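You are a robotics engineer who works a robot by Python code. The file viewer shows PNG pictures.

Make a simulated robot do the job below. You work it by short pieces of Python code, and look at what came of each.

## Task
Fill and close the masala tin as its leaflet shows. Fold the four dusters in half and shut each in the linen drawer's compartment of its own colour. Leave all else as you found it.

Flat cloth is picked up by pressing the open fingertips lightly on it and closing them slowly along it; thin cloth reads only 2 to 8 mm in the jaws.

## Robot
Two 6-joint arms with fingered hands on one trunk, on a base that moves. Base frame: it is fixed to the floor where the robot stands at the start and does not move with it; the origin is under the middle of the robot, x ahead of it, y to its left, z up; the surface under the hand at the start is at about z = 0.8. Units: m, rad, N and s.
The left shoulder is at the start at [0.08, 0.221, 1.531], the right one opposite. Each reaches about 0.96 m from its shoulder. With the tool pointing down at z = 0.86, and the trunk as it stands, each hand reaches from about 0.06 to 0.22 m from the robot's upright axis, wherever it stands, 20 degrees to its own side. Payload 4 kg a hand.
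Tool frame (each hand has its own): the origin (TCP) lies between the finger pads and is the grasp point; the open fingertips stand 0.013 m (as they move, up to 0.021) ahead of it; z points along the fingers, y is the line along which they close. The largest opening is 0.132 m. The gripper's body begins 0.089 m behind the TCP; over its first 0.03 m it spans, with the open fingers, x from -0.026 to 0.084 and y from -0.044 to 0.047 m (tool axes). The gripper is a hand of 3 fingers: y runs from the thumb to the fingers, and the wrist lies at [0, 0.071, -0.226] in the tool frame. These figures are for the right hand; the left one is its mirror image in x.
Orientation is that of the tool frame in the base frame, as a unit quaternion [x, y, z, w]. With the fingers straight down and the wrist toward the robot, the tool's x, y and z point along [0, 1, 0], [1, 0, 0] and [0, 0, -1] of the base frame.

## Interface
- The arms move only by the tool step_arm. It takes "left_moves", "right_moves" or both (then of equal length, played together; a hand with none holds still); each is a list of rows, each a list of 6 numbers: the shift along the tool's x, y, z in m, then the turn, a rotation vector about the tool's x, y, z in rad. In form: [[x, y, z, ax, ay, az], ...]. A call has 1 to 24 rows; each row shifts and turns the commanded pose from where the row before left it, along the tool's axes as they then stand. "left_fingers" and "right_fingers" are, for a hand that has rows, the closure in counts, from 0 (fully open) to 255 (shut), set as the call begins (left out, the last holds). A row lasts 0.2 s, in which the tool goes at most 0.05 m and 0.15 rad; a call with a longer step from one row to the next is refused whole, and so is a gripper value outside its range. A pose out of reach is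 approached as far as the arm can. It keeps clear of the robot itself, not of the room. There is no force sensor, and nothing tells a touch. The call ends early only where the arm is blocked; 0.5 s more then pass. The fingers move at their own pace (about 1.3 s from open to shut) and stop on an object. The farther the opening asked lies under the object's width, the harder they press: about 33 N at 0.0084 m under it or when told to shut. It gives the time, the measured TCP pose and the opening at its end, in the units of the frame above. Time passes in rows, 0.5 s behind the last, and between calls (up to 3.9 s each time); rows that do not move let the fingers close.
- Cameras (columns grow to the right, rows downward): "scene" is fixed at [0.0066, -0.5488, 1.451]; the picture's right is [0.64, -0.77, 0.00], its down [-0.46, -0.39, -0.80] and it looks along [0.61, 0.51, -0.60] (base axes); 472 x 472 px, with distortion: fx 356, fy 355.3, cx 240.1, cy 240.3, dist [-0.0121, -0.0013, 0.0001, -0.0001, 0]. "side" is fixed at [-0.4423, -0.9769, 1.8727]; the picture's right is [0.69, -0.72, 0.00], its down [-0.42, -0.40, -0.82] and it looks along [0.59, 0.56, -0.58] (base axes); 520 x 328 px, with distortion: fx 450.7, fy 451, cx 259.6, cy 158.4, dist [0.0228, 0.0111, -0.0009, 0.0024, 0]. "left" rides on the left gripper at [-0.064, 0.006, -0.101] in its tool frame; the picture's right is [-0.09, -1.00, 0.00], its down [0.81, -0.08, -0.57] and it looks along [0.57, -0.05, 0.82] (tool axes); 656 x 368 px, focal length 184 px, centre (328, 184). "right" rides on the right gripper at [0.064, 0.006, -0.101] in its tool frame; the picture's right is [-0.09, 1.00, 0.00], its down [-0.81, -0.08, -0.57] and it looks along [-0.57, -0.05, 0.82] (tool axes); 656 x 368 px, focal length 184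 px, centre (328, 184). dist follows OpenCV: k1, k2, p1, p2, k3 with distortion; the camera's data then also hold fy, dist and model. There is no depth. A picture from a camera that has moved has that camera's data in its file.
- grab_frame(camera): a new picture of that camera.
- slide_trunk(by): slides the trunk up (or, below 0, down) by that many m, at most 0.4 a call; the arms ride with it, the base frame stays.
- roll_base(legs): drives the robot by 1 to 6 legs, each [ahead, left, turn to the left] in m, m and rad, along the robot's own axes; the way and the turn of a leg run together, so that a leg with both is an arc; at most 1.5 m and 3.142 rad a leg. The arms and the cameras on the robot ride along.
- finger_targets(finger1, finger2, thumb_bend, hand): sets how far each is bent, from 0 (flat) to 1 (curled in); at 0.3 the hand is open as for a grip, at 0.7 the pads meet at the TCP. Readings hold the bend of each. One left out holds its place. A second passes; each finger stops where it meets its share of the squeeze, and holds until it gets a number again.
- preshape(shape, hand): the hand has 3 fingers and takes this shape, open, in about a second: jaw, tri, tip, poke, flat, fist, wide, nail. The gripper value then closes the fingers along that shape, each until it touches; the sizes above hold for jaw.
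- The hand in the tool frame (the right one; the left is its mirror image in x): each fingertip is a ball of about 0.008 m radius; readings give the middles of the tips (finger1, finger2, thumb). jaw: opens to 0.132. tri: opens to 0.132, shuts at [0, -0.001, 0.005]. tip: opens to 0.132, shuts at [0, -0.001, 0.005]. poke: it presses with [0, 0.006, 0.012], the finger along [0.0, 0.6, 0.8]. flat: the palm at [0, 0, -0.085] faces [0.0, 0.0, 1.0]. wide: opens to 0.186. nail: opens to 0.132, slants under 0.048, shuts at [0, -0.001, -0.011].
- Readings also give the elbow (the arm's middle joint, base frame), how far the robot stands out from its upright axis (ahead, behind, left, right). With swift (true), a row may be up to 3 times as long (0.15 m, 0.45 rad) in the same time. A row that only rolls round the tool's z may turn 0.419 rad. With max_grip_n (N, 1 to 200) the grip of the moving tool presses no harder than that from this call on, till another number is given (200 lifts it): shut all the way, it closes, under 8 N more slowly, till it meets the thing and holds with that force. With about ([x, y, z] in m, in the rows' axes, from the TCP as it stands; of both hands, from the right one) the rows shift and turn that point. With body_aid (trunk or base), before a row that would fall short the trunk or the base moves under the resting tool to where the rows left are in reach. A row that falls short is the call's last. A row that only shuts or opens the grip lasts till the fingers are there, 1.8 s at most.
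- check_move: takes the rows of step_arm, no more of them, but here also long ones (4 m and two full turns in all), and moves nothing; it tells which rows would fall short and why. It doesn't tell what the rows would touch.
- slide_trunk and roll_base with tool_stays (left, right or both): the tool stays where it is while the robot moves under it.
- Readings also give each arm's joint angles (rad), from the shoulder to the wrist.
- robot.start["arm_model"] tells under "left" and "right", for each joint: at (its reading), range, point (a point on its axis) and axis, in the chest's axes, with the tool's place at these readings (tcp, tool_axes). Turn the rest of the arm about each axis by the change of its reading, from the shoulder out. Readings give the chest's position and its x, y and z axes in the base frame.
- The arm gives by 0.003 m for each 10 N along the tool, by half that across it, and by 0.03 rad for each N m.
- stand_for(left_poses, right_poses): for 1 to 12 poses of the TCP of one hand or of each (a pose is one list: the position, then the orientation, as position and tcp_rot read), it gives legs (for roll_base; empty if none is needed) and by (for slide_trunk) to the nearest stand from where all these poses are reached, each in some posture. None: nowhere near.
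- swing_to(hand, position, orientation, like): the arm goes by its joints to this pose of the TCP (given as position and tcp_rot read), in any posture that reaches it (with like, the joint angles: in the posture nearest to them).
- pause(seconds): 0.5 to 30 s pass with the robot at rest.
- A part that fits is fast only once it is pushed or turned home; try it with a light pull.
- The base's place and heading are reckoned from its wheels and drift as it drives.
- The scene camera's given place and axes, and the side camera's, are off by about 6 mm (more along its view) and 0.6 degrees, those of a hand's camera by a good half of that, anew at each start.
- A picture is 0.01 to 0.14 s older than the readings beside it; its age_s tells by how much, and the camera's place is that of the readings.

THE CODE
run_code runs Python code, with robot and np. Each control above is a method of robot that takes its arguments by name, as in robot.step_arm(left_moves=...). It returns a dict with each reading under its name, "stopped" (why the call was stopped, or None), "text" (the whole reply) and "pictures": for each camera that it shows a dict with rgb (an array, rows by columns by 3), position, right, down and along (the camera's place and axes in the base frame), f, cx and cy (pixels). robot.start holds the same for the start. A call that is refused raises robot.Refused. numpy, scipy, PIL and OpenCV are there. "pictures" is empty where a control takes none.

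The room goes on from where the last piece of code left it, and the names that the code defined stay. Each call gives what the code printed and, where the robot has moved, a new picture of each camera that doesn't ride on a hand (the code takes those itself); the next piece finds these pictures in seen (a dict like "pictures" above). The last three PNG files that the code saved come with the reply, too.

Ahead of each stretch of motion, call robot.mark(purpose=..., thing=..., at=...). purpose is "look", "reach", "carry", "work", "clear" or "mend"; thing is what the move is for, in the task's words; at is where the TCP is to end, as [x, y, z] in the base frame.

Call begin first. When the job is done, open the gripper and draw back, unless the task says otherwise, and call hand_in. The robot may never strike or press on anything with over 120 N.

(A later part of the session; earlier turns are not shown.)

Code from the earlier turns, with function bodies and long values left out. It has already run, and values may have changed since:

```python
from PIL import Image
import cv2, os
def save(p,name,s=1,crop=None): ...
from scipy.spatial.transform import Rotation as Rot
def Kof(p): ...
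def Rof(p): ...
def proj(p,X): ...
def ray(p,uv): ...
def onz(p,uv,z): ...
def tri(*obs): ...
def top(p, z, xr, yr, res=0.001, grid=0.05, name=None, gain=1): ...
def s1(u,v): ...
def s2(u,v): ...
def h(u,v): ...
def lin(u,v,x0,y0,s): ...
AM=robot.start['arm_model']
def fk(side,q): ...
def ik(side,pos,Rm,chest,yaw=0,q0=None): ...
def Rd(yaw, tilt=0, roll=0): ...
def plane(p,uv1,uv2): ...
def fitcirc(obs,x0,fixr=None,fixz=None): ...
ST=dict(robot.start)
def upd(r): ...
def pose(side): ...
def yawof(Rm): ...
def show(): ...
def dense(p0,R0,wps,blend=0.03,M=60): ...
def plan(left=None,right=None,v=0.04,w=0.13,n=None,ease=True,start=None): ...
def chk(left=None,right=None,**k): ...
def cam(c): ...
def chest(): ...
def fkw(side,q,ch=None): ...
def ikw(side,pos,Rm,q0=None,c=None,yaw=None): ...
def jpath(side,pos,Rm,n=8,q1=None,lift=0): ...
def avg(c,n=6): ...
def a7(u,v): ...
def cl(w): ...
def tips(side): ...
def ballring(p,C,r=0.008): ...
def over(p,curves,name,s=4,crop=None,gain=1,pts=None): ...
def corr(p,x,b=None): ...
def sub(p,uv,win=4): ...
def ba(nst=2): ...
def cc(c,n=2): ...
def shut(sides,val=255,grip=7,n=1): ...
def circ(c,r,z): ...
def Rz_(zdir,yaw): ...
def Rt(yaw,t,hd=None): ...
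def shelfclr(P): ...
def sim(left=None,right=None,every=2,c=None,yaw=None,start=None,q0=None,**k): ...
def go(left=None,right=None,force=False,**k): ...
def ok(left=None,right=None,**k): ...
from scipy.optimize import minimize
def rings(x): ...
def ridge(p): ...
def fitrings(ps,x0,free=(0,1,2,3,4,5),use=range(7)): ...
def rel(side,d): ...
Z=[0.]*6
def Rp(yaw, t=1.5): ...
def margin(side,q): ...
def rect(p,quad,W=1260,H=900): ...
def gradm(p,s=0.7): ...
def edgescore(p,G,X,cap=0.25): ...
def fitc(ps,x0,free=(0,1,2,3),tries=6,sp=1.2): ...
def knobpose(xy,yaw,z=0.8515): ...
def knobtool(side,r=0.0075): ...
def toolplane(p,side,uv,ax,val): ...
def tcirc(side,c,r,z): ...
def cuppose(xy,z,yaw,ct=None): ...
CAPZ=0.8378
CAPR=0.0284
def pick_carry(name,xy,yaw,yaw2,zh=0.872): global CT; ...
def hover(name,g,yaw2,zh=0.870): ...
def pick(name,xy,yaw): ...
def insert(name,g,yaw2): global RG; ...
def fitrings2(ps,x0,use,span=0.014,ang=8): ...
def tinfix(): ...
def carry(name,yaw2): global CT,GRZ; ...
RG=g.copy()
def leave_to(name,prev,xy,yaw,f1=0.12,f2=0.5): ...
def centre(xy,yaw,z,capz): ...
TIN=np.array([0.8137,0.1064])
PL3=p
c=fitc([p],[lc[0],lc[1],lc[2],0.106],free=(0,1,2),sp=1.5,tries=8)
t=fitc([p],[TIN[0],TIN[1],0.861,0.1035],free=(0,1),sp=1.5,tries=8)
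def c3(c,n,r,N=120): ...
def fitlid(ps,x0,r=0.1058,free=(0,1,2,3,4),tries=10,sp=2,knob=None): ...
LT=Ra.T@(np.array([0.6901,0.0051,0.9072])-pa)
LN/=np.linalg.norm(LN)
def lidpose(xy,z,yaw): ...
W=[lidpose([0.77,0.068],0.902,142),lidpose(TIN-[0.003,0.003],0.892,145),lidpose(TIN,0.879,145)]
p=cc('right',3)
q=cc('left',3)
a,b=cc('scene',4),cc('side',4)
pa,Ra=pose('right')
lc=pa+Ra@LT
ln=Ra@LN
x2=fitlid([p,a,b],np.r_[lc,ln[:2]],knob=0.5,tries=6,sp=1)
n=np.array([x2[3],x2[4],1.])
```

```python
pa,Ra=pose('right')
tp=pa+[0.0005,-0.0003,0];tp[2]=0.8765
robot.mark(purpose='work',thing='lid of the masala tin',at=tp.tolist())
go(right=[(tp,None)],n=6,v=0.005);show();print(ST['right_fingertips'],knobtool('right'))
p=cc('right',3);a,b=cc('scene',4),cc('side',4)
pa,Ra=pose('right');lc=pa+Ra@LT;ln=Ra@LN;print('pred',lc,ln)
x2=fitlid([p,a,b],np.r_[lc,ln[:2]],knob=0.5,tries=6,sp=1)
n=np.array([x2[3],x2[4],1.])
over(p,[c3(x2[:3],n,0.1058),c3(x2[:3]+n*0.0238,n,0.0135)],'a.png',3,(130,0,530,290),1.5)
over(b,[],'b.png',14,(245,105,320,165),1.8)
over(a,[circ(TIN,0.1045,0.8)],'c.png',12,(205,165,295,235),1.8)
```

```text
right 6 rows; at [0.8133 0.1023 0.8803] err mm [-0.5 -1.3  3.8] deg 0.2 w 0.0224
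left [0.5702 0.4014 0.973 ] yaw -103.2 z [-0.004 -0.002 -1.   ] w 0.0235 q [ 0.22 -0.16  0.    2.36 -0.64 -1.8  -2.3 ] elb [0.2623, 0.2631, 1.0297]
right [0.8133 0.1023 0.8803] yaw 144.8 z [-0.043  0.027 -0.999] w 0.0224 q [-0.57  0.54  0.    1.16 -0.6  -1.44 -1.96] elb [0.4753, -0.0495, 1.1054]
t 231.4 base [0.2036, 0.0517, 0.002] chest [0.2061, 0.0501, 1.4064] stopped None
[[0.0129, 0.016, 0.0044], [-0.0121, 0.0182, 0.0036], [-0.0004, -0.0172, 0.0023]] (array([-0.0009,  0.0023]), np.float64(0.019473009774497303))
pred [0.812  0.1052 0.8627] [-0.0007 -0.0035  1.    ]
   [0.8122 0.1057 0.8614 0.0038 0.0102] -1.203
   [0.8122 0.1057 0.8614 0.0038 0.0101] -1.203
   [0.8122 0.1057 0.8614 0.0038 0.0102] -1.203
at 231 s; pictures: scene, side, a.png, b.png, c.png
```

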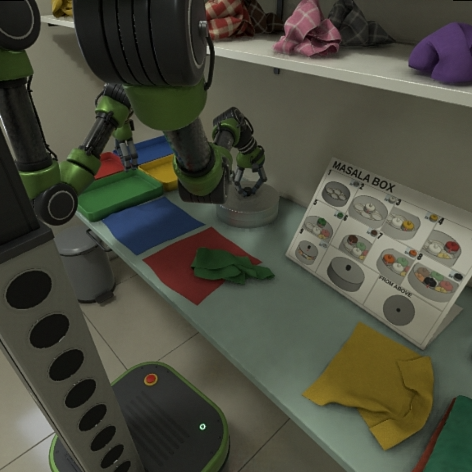

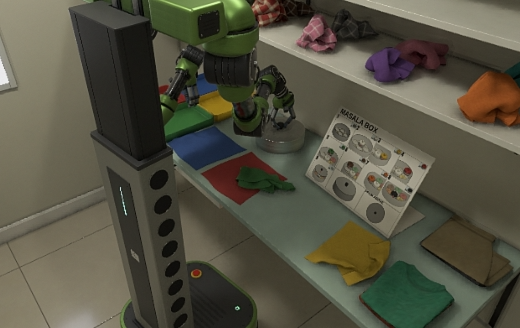

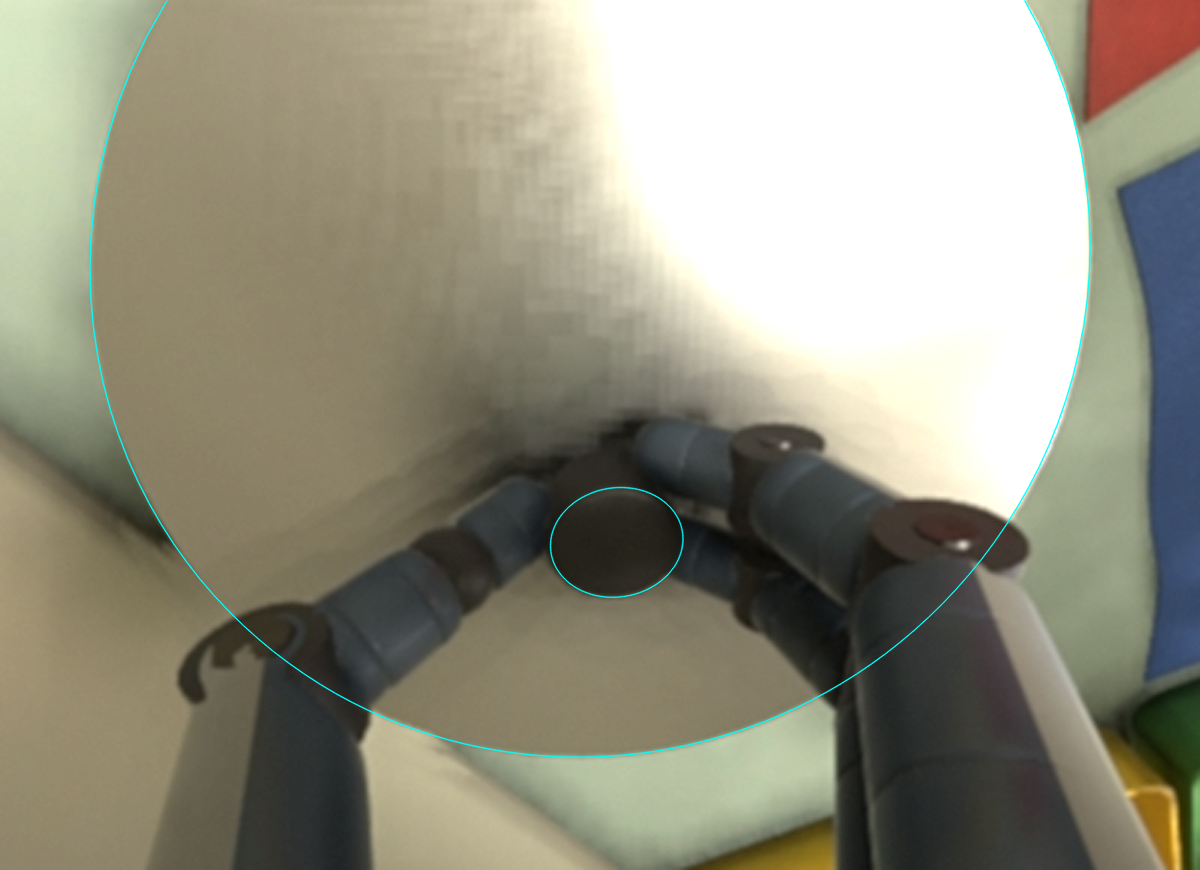

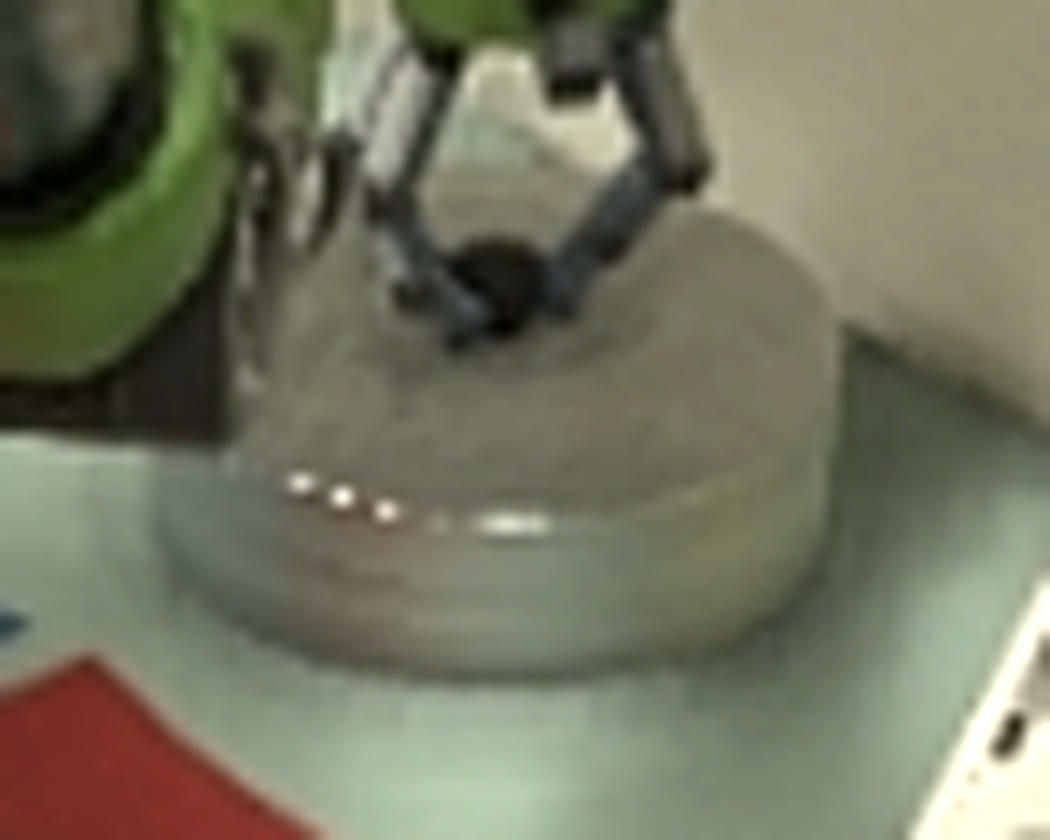

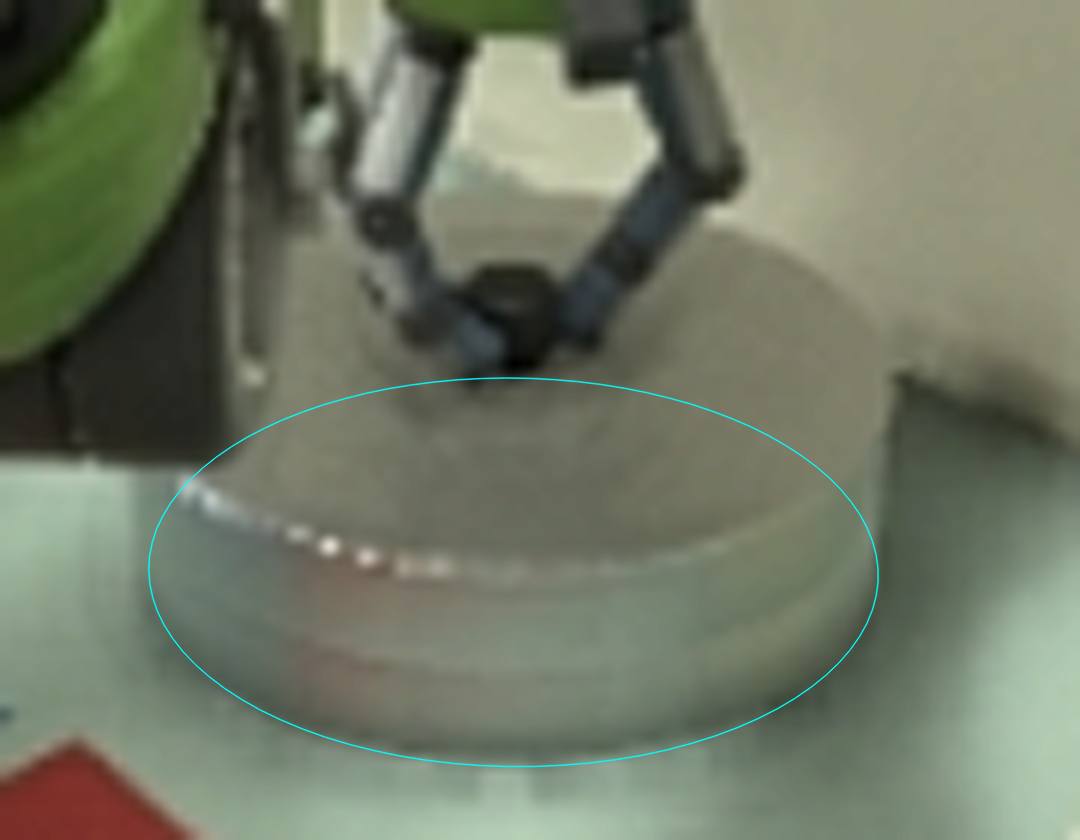

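```python
pa,Ra=pose('right');ZS=pa[2]
robot.mark(purpose='work',thing='lid of the masala tin',at=(pa-[0,0,0.002]).tolist())
upd(robot.step_arm(right_moves=[rel('right',[0,0,-0.003]),rel('right',[0,0,-0.003]),rel('right',[0,0,-0.002]),Z]))
print('pressed',pose('right')[0],ST['right_fingertips'],ST['stopped'])
a0=cc('scene',4);p0_=cc('right',3)
pb,Rb=pose('right');lc=pb+Rb@LT
x2=fitlid([p0_,a0,cc('side',3)],np.r_[lc,0,0],knob=0.5,tries=3,sp=1)
robot.mark(purpose='work',thing='lid of the masala tin',at=(pb+[0,0,0.004]).tolist())
d=(pb[2]+0.006)-pb[2]
upd(robot.step_arm(right_moves=[rel('right',[0,0,d/3])]*3+[Z]))
print('pulled',pose('right')[0],ST['right_fingertips'],ST['stopped'])
a1=cc('scene',4);b1=cc('side',4);p1_=cc('right',3)
pb,Rb=pose('right');lc=pb+Rb@LT
x3=fitlid([p1_,a1,b1],np.r_[lc,0,0],knob=0.5,tries=3,sp=1)
Image.fromarray(np.vstack([over(x,[circ(TIN,0.1045,0.8)[30:75]],None,10,(205,175,295,235),1.8) for x in (a0,a1)])).save('a.png')
over(b1,[],'b.png',14,(245,105,320,165),1.8)
```

```text
pressed [0.8141 0.1029 0.8775] [[0.0117, 0.0162, 0.0047], [-0.0121, 0.0182, 0.0036], [-0.0004, -0.0172, 0.0023]] None
   [0.8124 0.1063 0.8623 0.0073 0.0068] -1.209
   [0.8124 0.1063 0.8623 0.0074 0.007 ] -1.209
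   [0.8124 0.1064 0.8623 0.0071 0.0069] -1.209
pulled [0.816  0.1024 0.8787] [[0.0117, 0.0162, 0.0047], [-0.0125, 0.0189, 0.0046], [0.0002, -0.0168, 0.0022]] None
   [0.8122 0.1054 0.8614 0.004  0.0096] -1.202
   [0.8122 0.1054 0.8614 0.0041 0.0099] -1.202
   [0.8122 0.1054 0.8614 0.0039 0.0094] -1.202
at 233 s; pictures: scene, side, a.png, b.png
```

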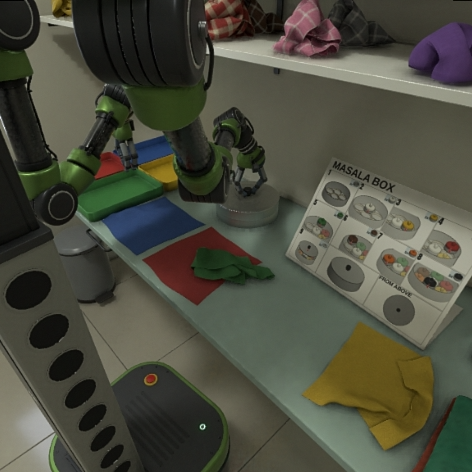

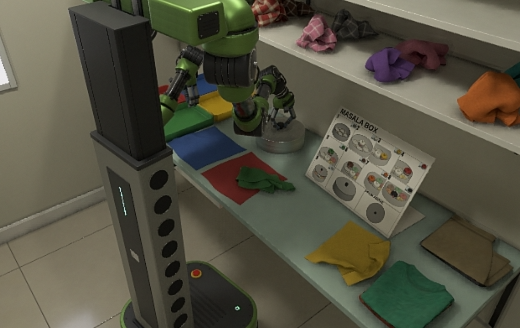

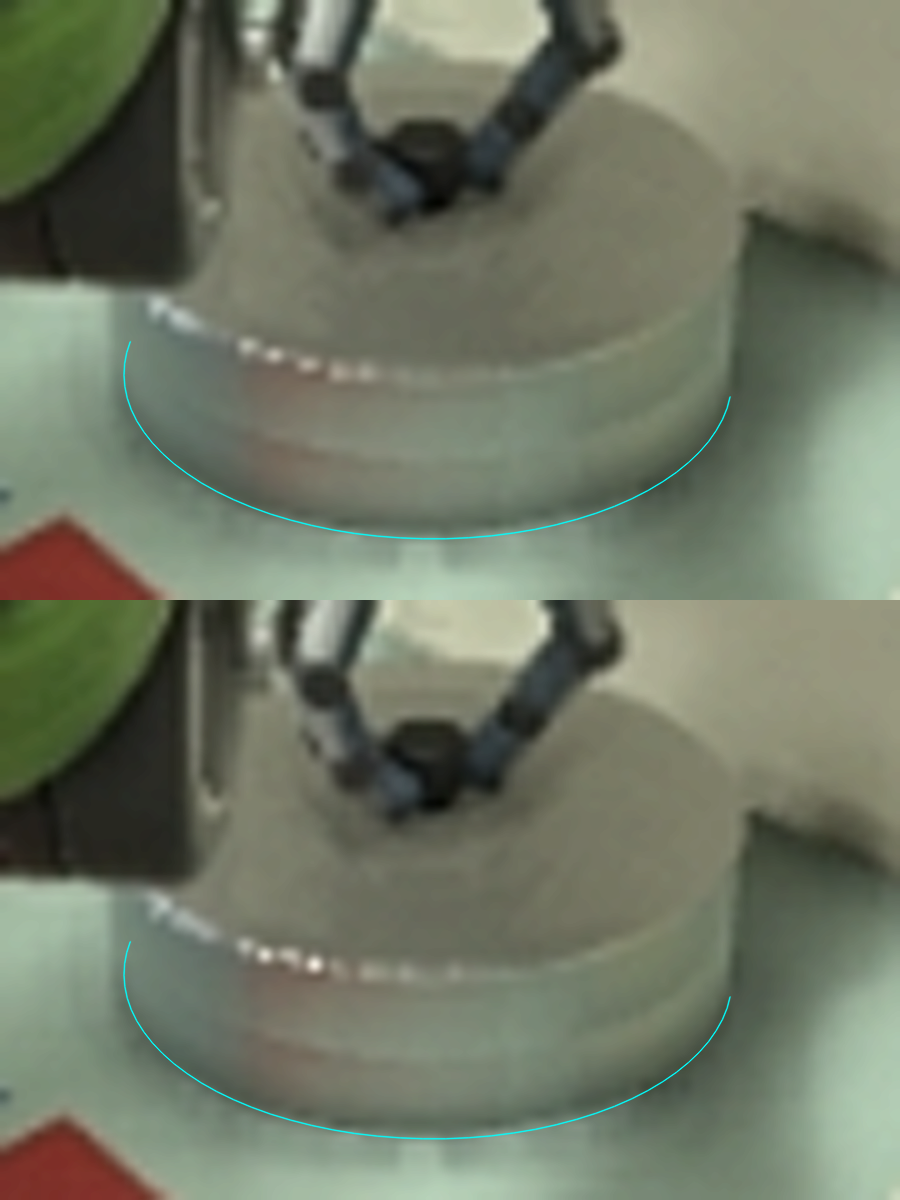

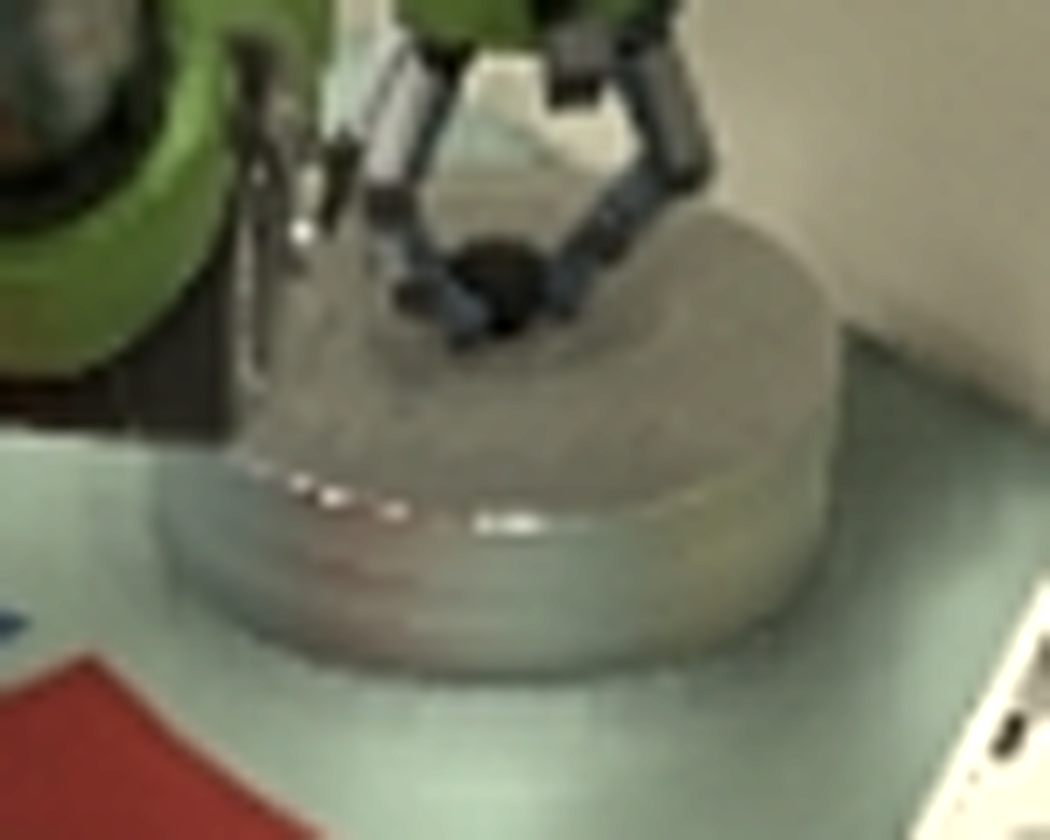

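```python
pb,Rb=pose('right')
robot.mark(purpose='work',thing='lid of the masala tin',at=(pb+[0,0,0.005]).tolist())
upd(robot.step_arm(right_moves=[rel('right',[0,0,0.003])]*3+[Z]))
print('pulled',pose('right')[0],ST['right_fingertips'],ST['stopped'])
a2=cc('scene',4);b2=cc('side',4);p1_=cc('right',3)
pb,Rb=pose('right');lc=pb+Rb@LT
x3=fitlid([p1_,a2,b2],np.r_[lc,0,0],knob=0.5,tries=3,sp=1)
Image.fromarray(np.vstack([over(x,[circ(TIN,0.1045,0.8)[30:75]],None,10,(205,175,295,235),1.8) for x in (a1,a2)])).save('a.png')
over(b2,[],'b.png',14,(245,105,320,165),1.8)
```

```text
pulled [0.8146 0.1032 0.8808] [[0.0117, 0.0161, 0.0037], [-0.0126, 0.0196, 0.0051], [-0.0002, -0.0167, 0.0027]] None
   [0.8133 0.106  0.8658 0.0013 0.0239] -1.232
   [0.8133 0.106  0.8658 0.0013 0.0239] -1.232
   [0.8133 0.106  0.8658 0.0011 0.0241] -1.232
at 234 s; pictures: scene, side, a.png, b.png
```

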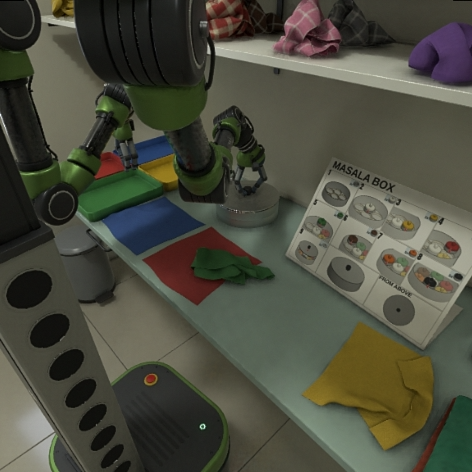

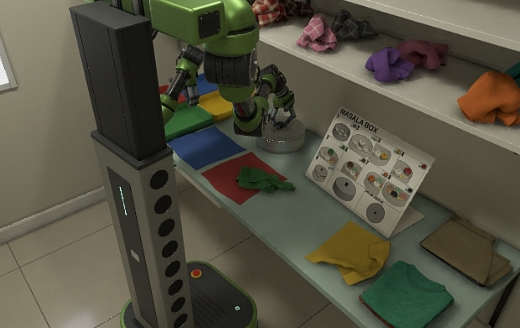

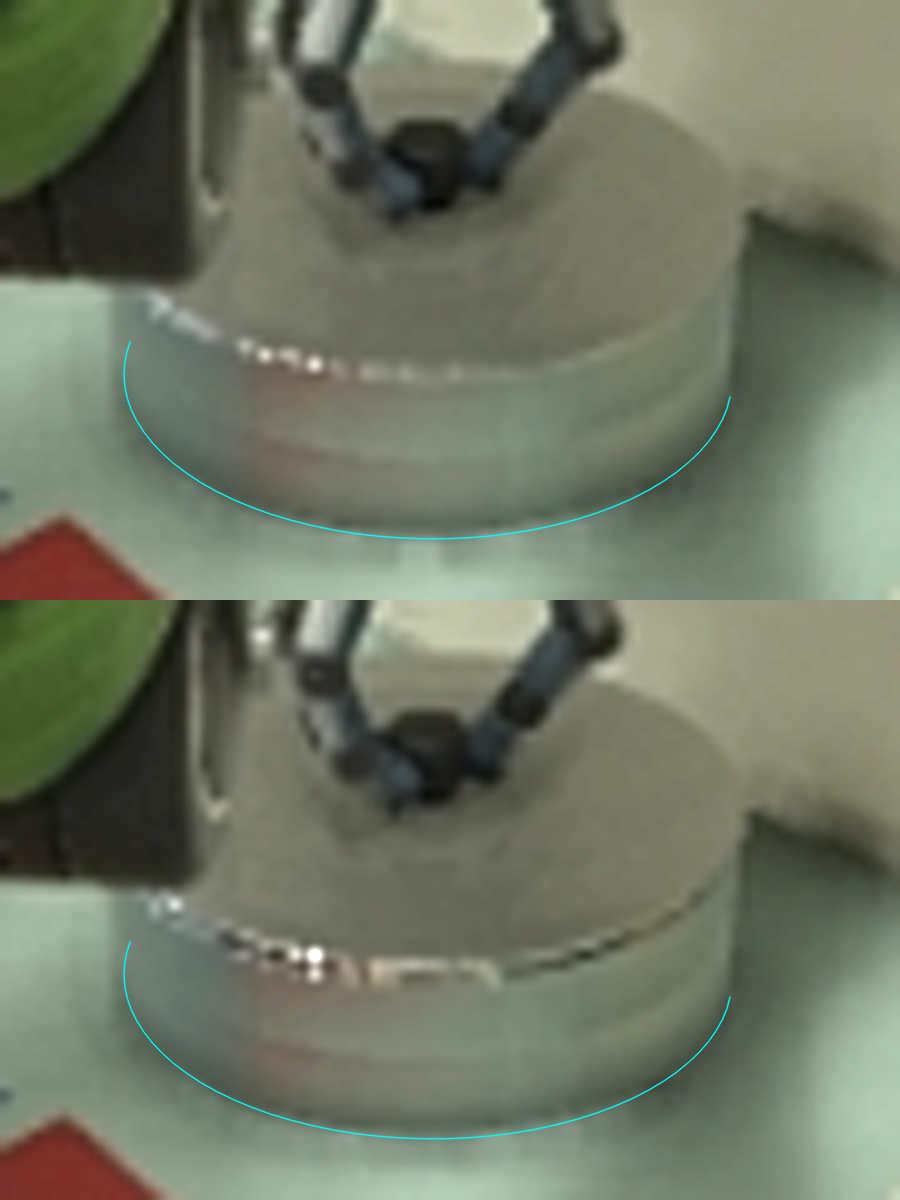

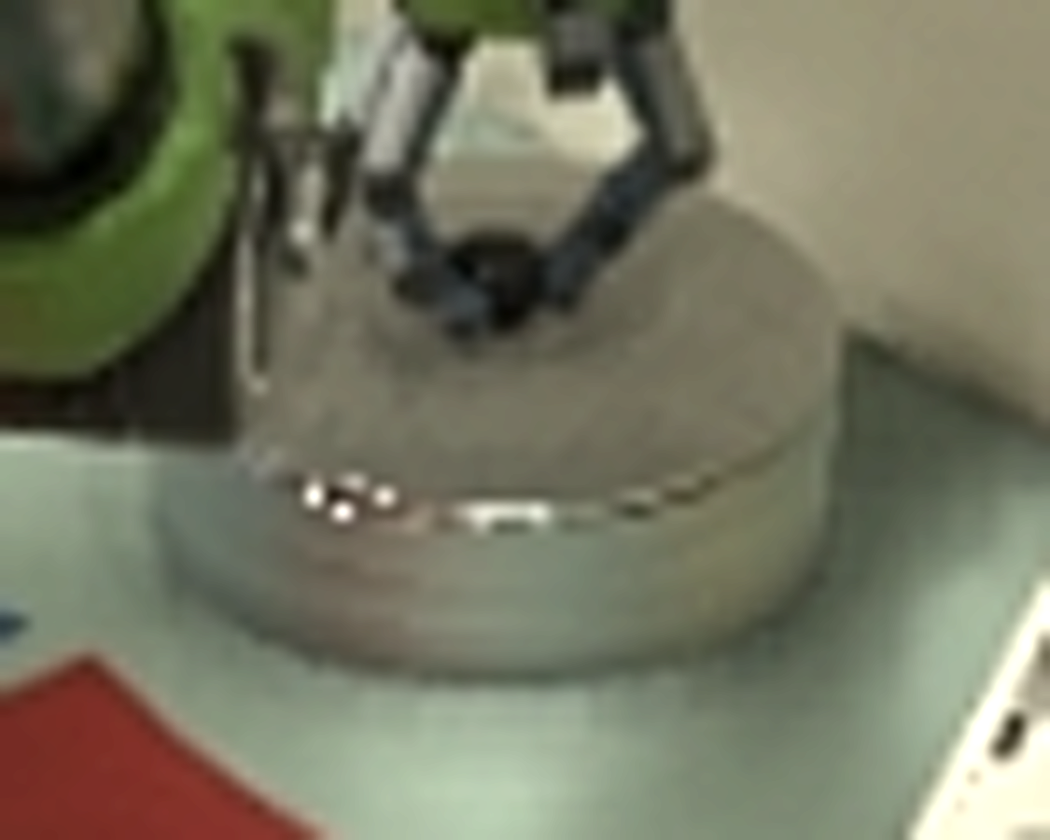

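```python
found=[]
def scan(o,name,depth=0):
    if isinstance(o,dict):
        if 'rgb' in o and 'position' in o: found.append((name,o));return
        if depth<2:
            for k,v in list(o.items()): scan(v,name+'.'+str(k),depth+1)
    elif isinstance(o,(list,tuple)) and depth<2 and len(o)<50:
        for i,v in enumerate(o): scan(v,name+'[%d]'%i,depth+1)
for k,v in list(globals().items()):
    if k not in('found',): scan(v,k)
A_=np.array([0.699,-0.138,0.8]);B_=np.array([0.617,-0.551,0.8]);C_=np.array([0.836,-0.175,1.065])
ctr=(B_+C_)/2
L=[]
ids=set()
for n_,p in found:
    if id(p['rgb']) in ids: continue
    ids.add(id(p['rgb']))
    uv=proj(p,[ctr,A_,B_,C_]);Hh,Ww=p['rgb'].shape[:2]
    if 0<uv[0,0]<Ww and 0<uv[0,1]<Hh: L.append((p['f']/np.linalg.norm(ctr-p['position']),n_,p))
L.sort(key=lambda t:-t[0])
print([(round(a_),n_) for a_,n_,_ in L[:25]])
def leaf(p,s=2600):
    e1=B_-A_;e2=C_-A_;w=int(np.linalg.norm(e1)*s);h_=int(np.linalg.norm(e2)*s)
    U,V=np.meshgrid(np.linspace(-0.03,1.03,w),np.linspace(1.03,-0.03,h_))
    X=A_+U.ravel()[:,None]*e1+V.ravel()[:,None]*e2;uv=proj(p,X).astype(np.float32)
    im=cv2.remap(p['rgb'],uv[:,0].reshape(U.shape),uv[:,1].reshape(U.shape),cv2.INTER_CUBIC).astype(float)
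    return np.clip(im*230/np.percentile(im,92),0,255).astype(np.uint8)
k=0
for a_,n_,p in L:
    if p['rgb'].shape[1]==656 and k<2: Image.fromarray(leaf(p)).save('ab'[k]+'.png');print(n_);k+=1
Image.fromarray(leaf(cc('scene',8))).save('c.png')
```

```text
[(414, 'RLEAF'), (405, 'P0.right'), (405, 'R.pictures.right'), (393, 'seen.scene'), (393, 'P0.scene'), (393, 'S1'), (390, 'a'), (390, 'S3'), (390, 'S8'), (390, 'a2'), (390, 'a0'), (390, 'a1'), (367, 'L3'), (304, 'La'), (278, 'b'), (278, 'D3'), (278, 'D8'), (278, 'b2'), (278, 'b1'), (278, 'seen.side'), (278, 'P0.side'), (278, 'D1'), (276, 'LTIN'), (255, 'L2')]
RLEAF
P0.right
at 234 s; pictures: a.png, b.png, c.png
```

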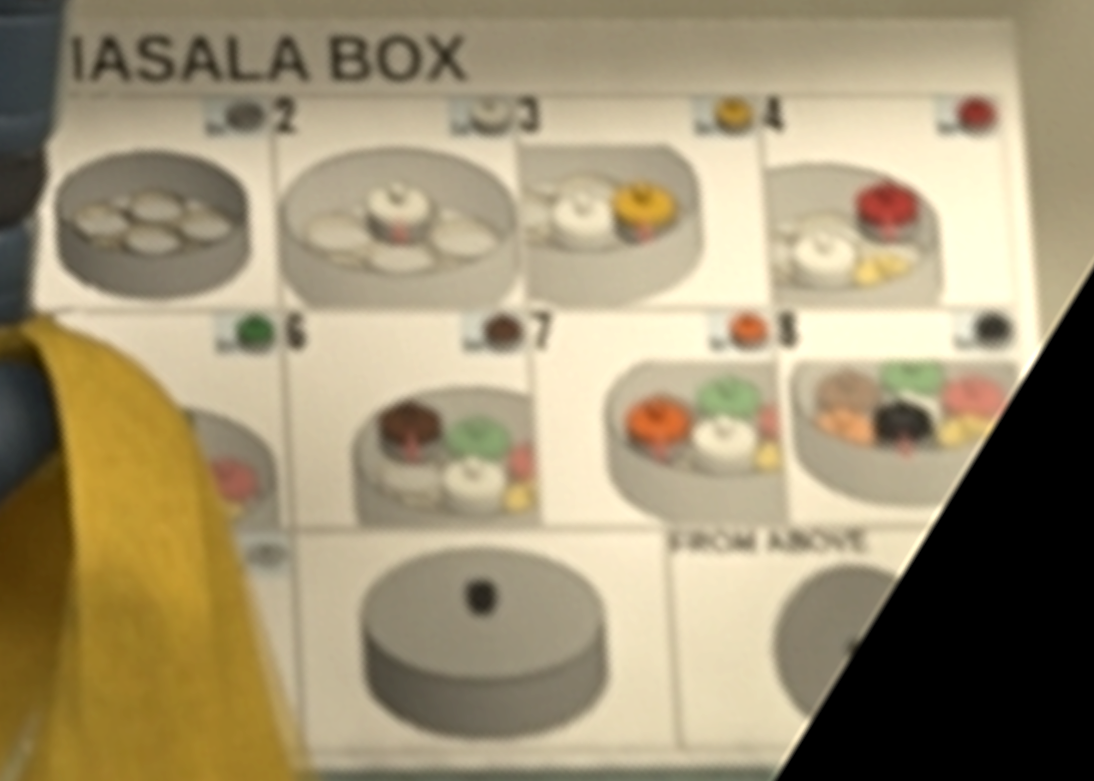

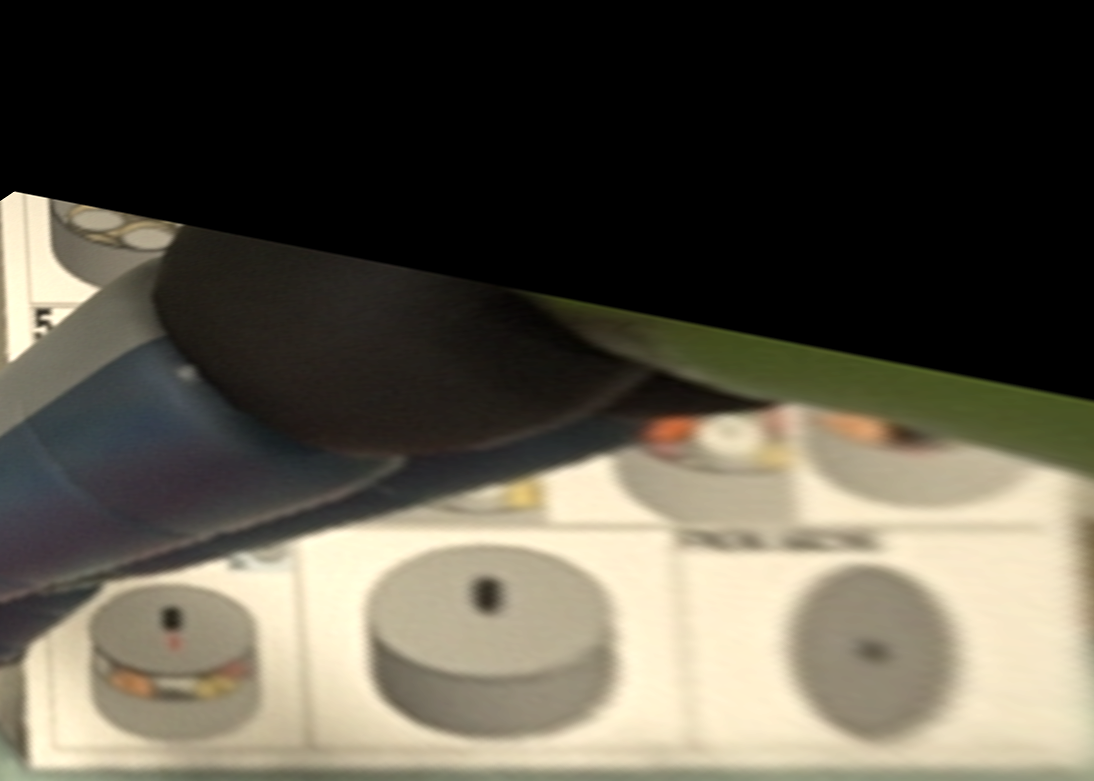

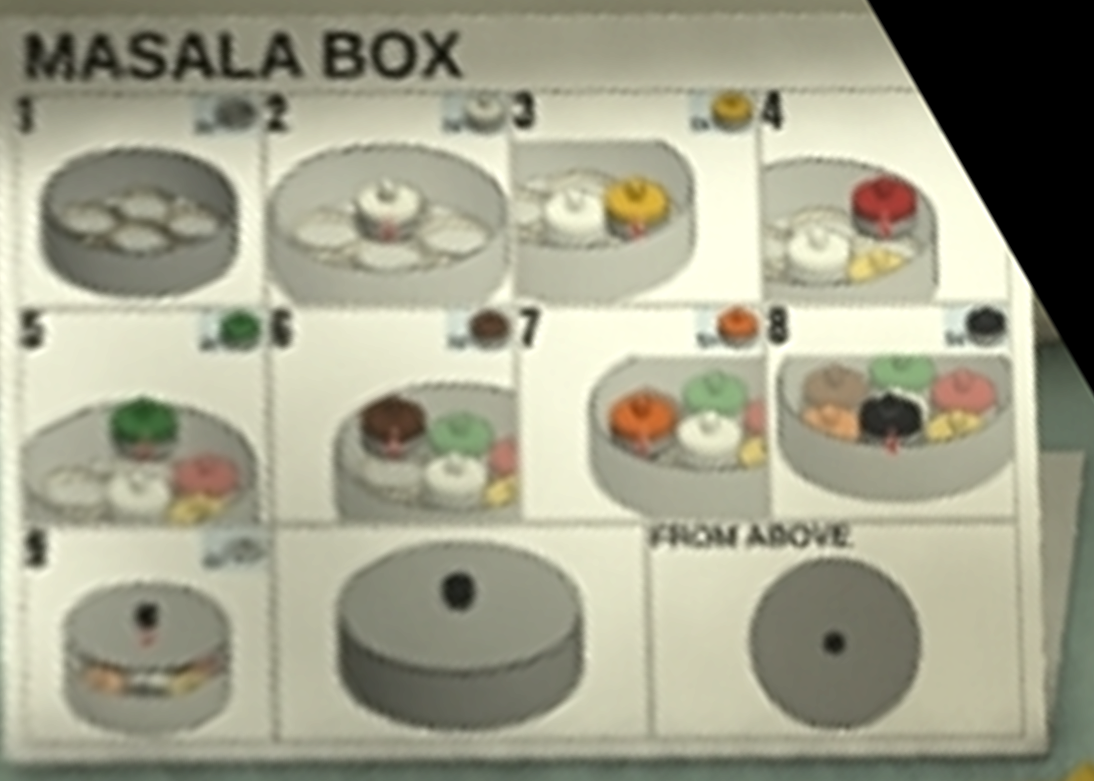

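```python
pb,Rb=pose('right')
robot.mark(purpose='work',thing='lid of the masala tin',at=[float(pb[0]),float(pb[1]),0.877])
dz=[0.005,0.006,-0.003,-0.006,-0.006,-0.005,-0.004,-0.004,-0.003,0,0]
upd(robot.step_arm(right_moves=[rel('right',[0,0,d]) for d in dz]))
print('pressed',pose('right')[0],ST['right_fingertips'],ST['stopped'])
a3=cc('scene',6);b3=cc('side',4);p1_=cc('right',3)
pb,Rb=pose('right');lc=pb+Rb@LT
x3=fitlid([p1_,a3,b3],np.r_[lc,0,0],knob=0.5,tries=3,sp=1)
Image.fromarray(np.vstack([over(x,[circ(TIN,0.1045,0.8)[30:75]],None,10,(205,175,295,235),1.8) for x in (a0,a3)])).save('a.png')
```

```text
pressed [0.8153 0.1033 0.8769] [[0.0118, 0.0158, 0.0032], [-0.0113, 0.0187, 0.0047], [-0.0004, -0.0162, 0.0005]] None
   [0.813  0.106  0.8617 0.0046 0.0067] -1.2
   [0.8128 0.106  0.8617 0.0026 0.0059] -1.2
   [0.8127 0.1061 0.8617 0.0007 0.0075] -1.198
at 237 s; pictures: scene, side, a.png
```

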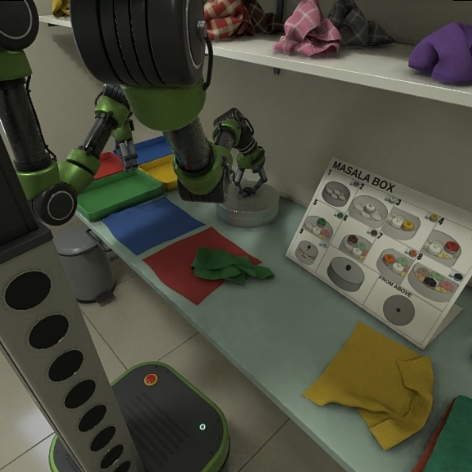

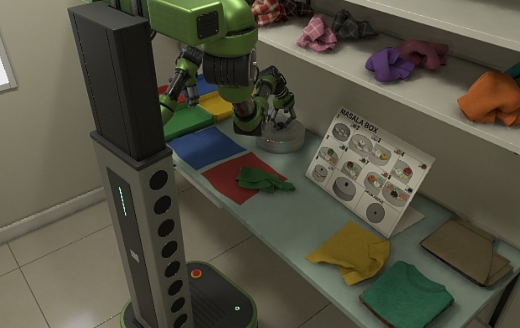

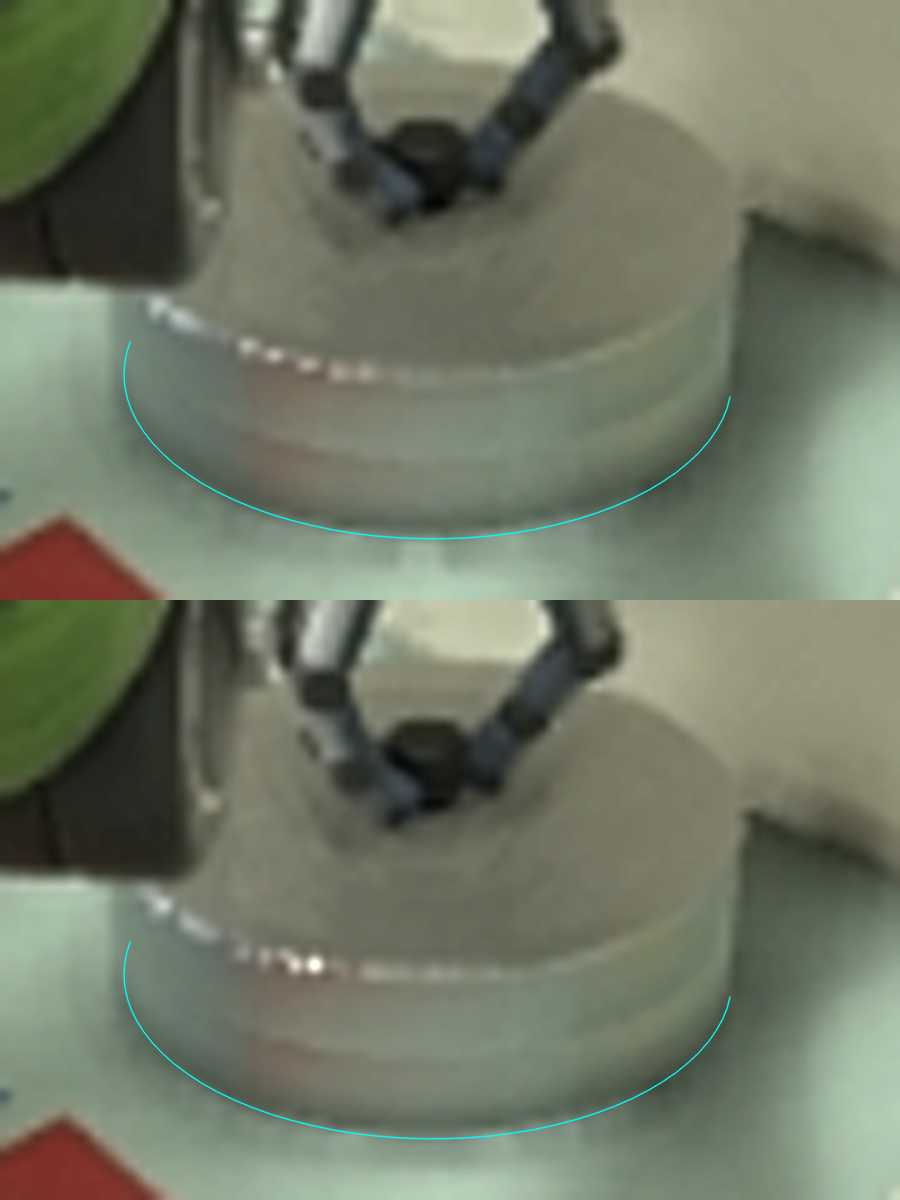

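```python
pb,Rb=pose('right')
robot.mark(purpose='clear',thing='lid of the masala tin',at=[0.76,0.06,0.96])
upd(robot.step_arm(right_moves=[rel('right',[0,0,0.006]),rel('right',[0,0,0.006])]))
upd(robot.step_arm(right_moves=[Z,Z,rel('right',[0,0,0.004]),rel('right',[0,0,0.012]),rel('right',[0,0,0.025]),rel('right',[-0.015,-0.012,0.025]),rel('right',[-0.025,-0.02,0.013]),rel('right',[-0.012,-0.01,0.004])],right_fingers=cl(0.048),max_grip_n=200))
show()
a4=cc('scene',6);b4=cc('side',6);p=cc('right',3)
x3=fitlid([p,a4,b4],np.r_[TIN,0.862,0,0],knob=0.5,tries=3,sp=1)
over(a4,[],'a.png',12,(205,165,295,235),1.8)
over(p,[],'b.png',2,None,1.3)
over(b4,[],'c.png',8,(130,130,290,250),2.2)
```

```text
left [0.5716 0.401  0.9722] yaw -103.0 z [-0.004 -0.002 -1.   ] w 0.0235 q [ 0.22 -0.16  0.    2.36 -0.64 -1.8  -2.3 ] elb [0.2619, 0.2625, 1.0297]
right [0.7622 0.0611 0.9578] yaw 144.9 z [-0.042  0.028 -0.999] w 0.0485 q [-0.55  0.39  0.    1.63 -0.6  -1.7  -2.15] elb [0.437, -0.0787, 1.0741]
t 240.3 base [0.2037, 0.0517, 0.002] chest [0.2069, 0.0503, 1.4048] stopped None
   [ 0.8122  0.1052  0.863   0.0034 -0.0002] -1.318
   [ 0.8122  0.1052  0.863   0.0031 -0.0001] -1.318
   [ 0.8122  0.1052  0.863   0.0033 -0.0001] -1.318
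at 240 s; pictures: scene, side, a.png, b.png, c.png
```

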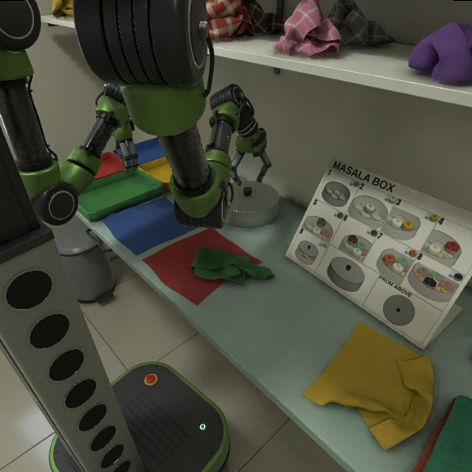

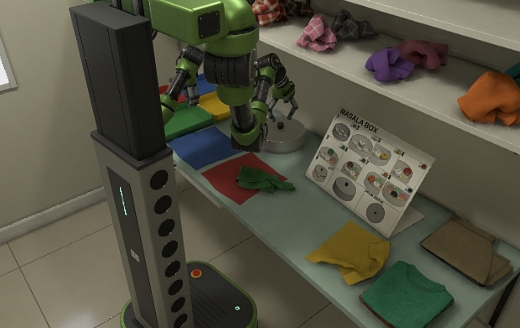

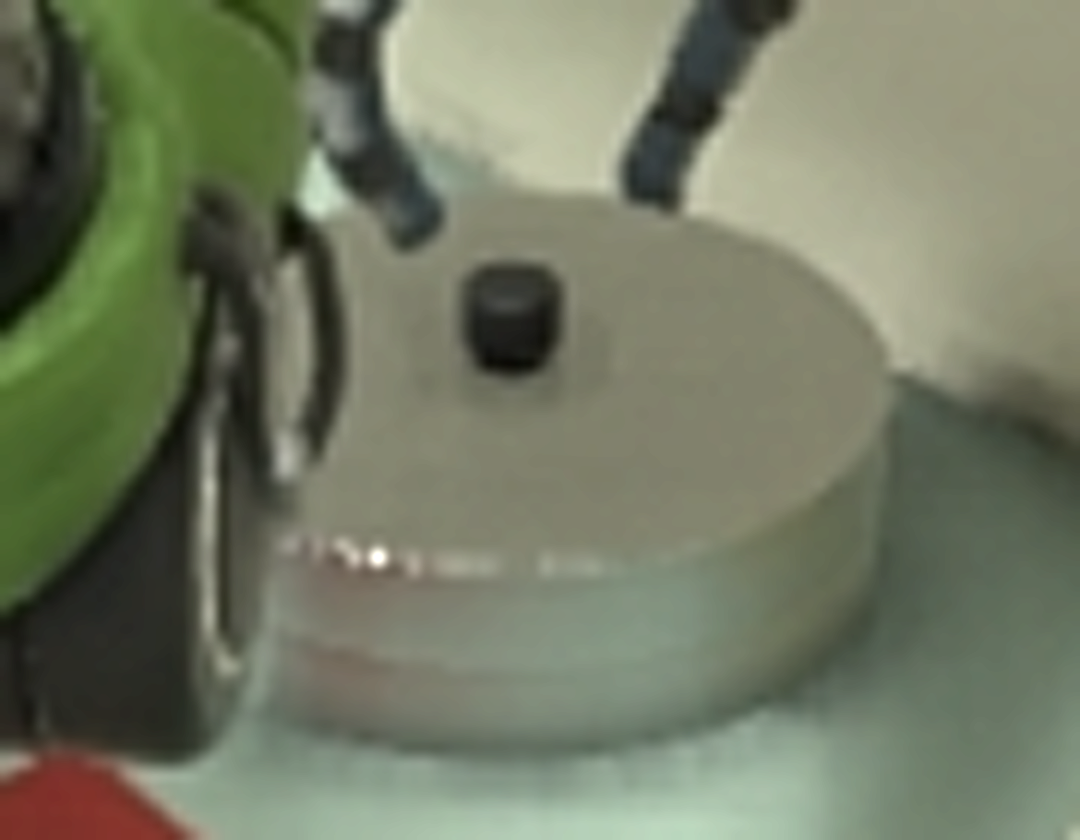

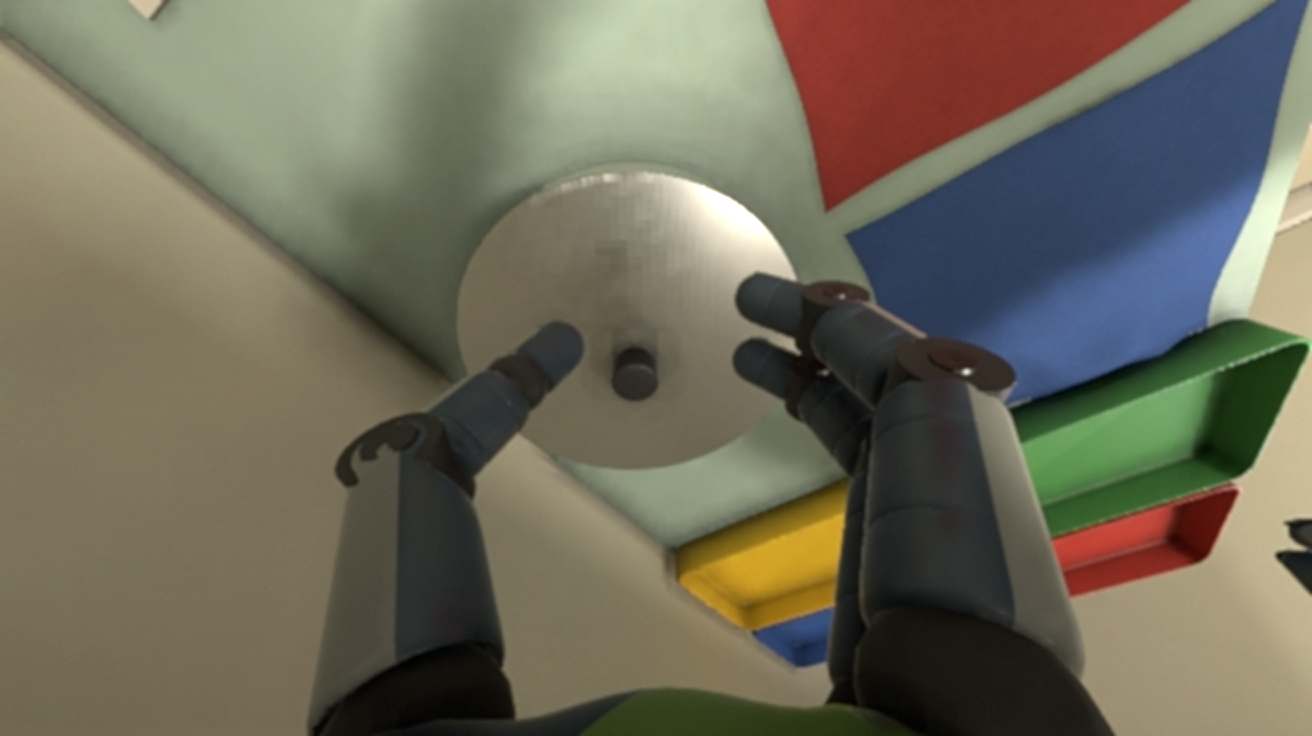

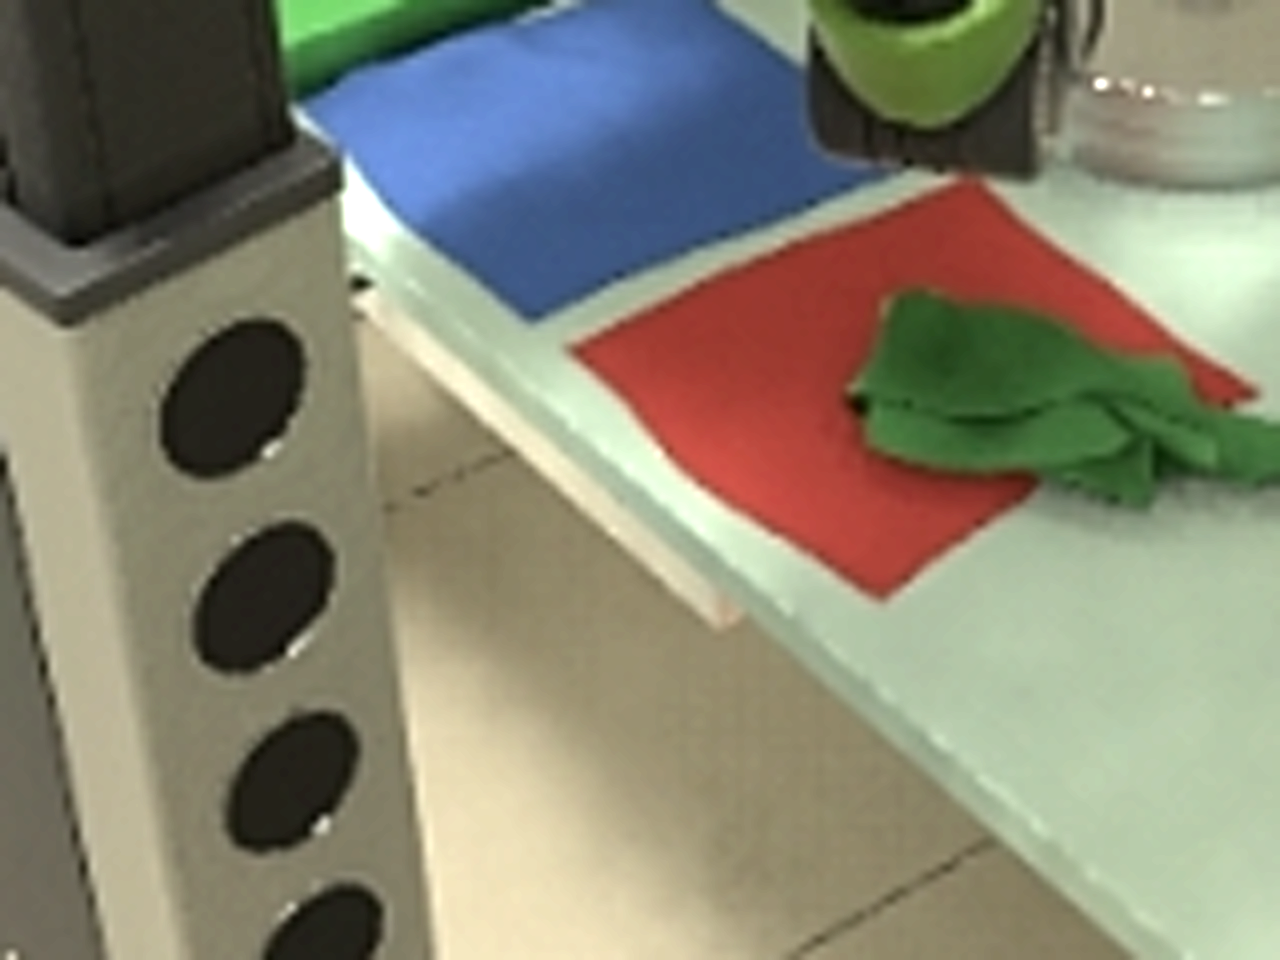

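```python
import time
TA=np.radians(-6.6);U=np.array([np.cos(TA),np.sin(TA),0]);V=np.array([-np.sin(TA),np.cos(TA),0]);ZZ=np.array([0,0,1.])
def W_(u,v,z=0): return u*U+v*V+z*ZZ
def uv_(p): p=np.array(p,float);return np.array([p[0]*U[0]+p[1]*U[1],p[0]*V[0]+p[1]*V[1]]+([p[2]] if len(p)>2 else []))
print(proj(b4,[[0.0066,-0.5488,1.451]]))
t0=time.time();q,e,pts=ikw('left',W_(0.41,0.1,0.812),Rd(83.4),c=W_(0.2,-0.3,1.5),yaw=np.radians(70));print(time.time()-t0,q,e,pts.round(3))
print(AM['left']['range'])
```

```text
[[261.364  150.4398]]
0.0689237117767334 [-0.6316  0.5591  0.      0.6184  0.5165 -1.6643  0.7838] 5.058118824779662e-09 [[-0.015 -0.176  1.604]
 [-0.015 -0.176  1.501]
 [ 0.034 -0.142  1.405]
 [ 0.177 -0.046  1.203]
 [ 0.249  0.002  1.126]
 [ 0.427  0.122  1.038]
 [ 0.422  0.078  0.984]]
[[-1.8675, 1.8675], [-1.15192, 2.16421], [0.0, 0.0], [0.03491, 2.56563], [-2.86234, 2.86234], [-2.00713, 2.00713], [-3.00197, 3.00197]]
at 240 s; pictures: none, as the robot has not moved
```

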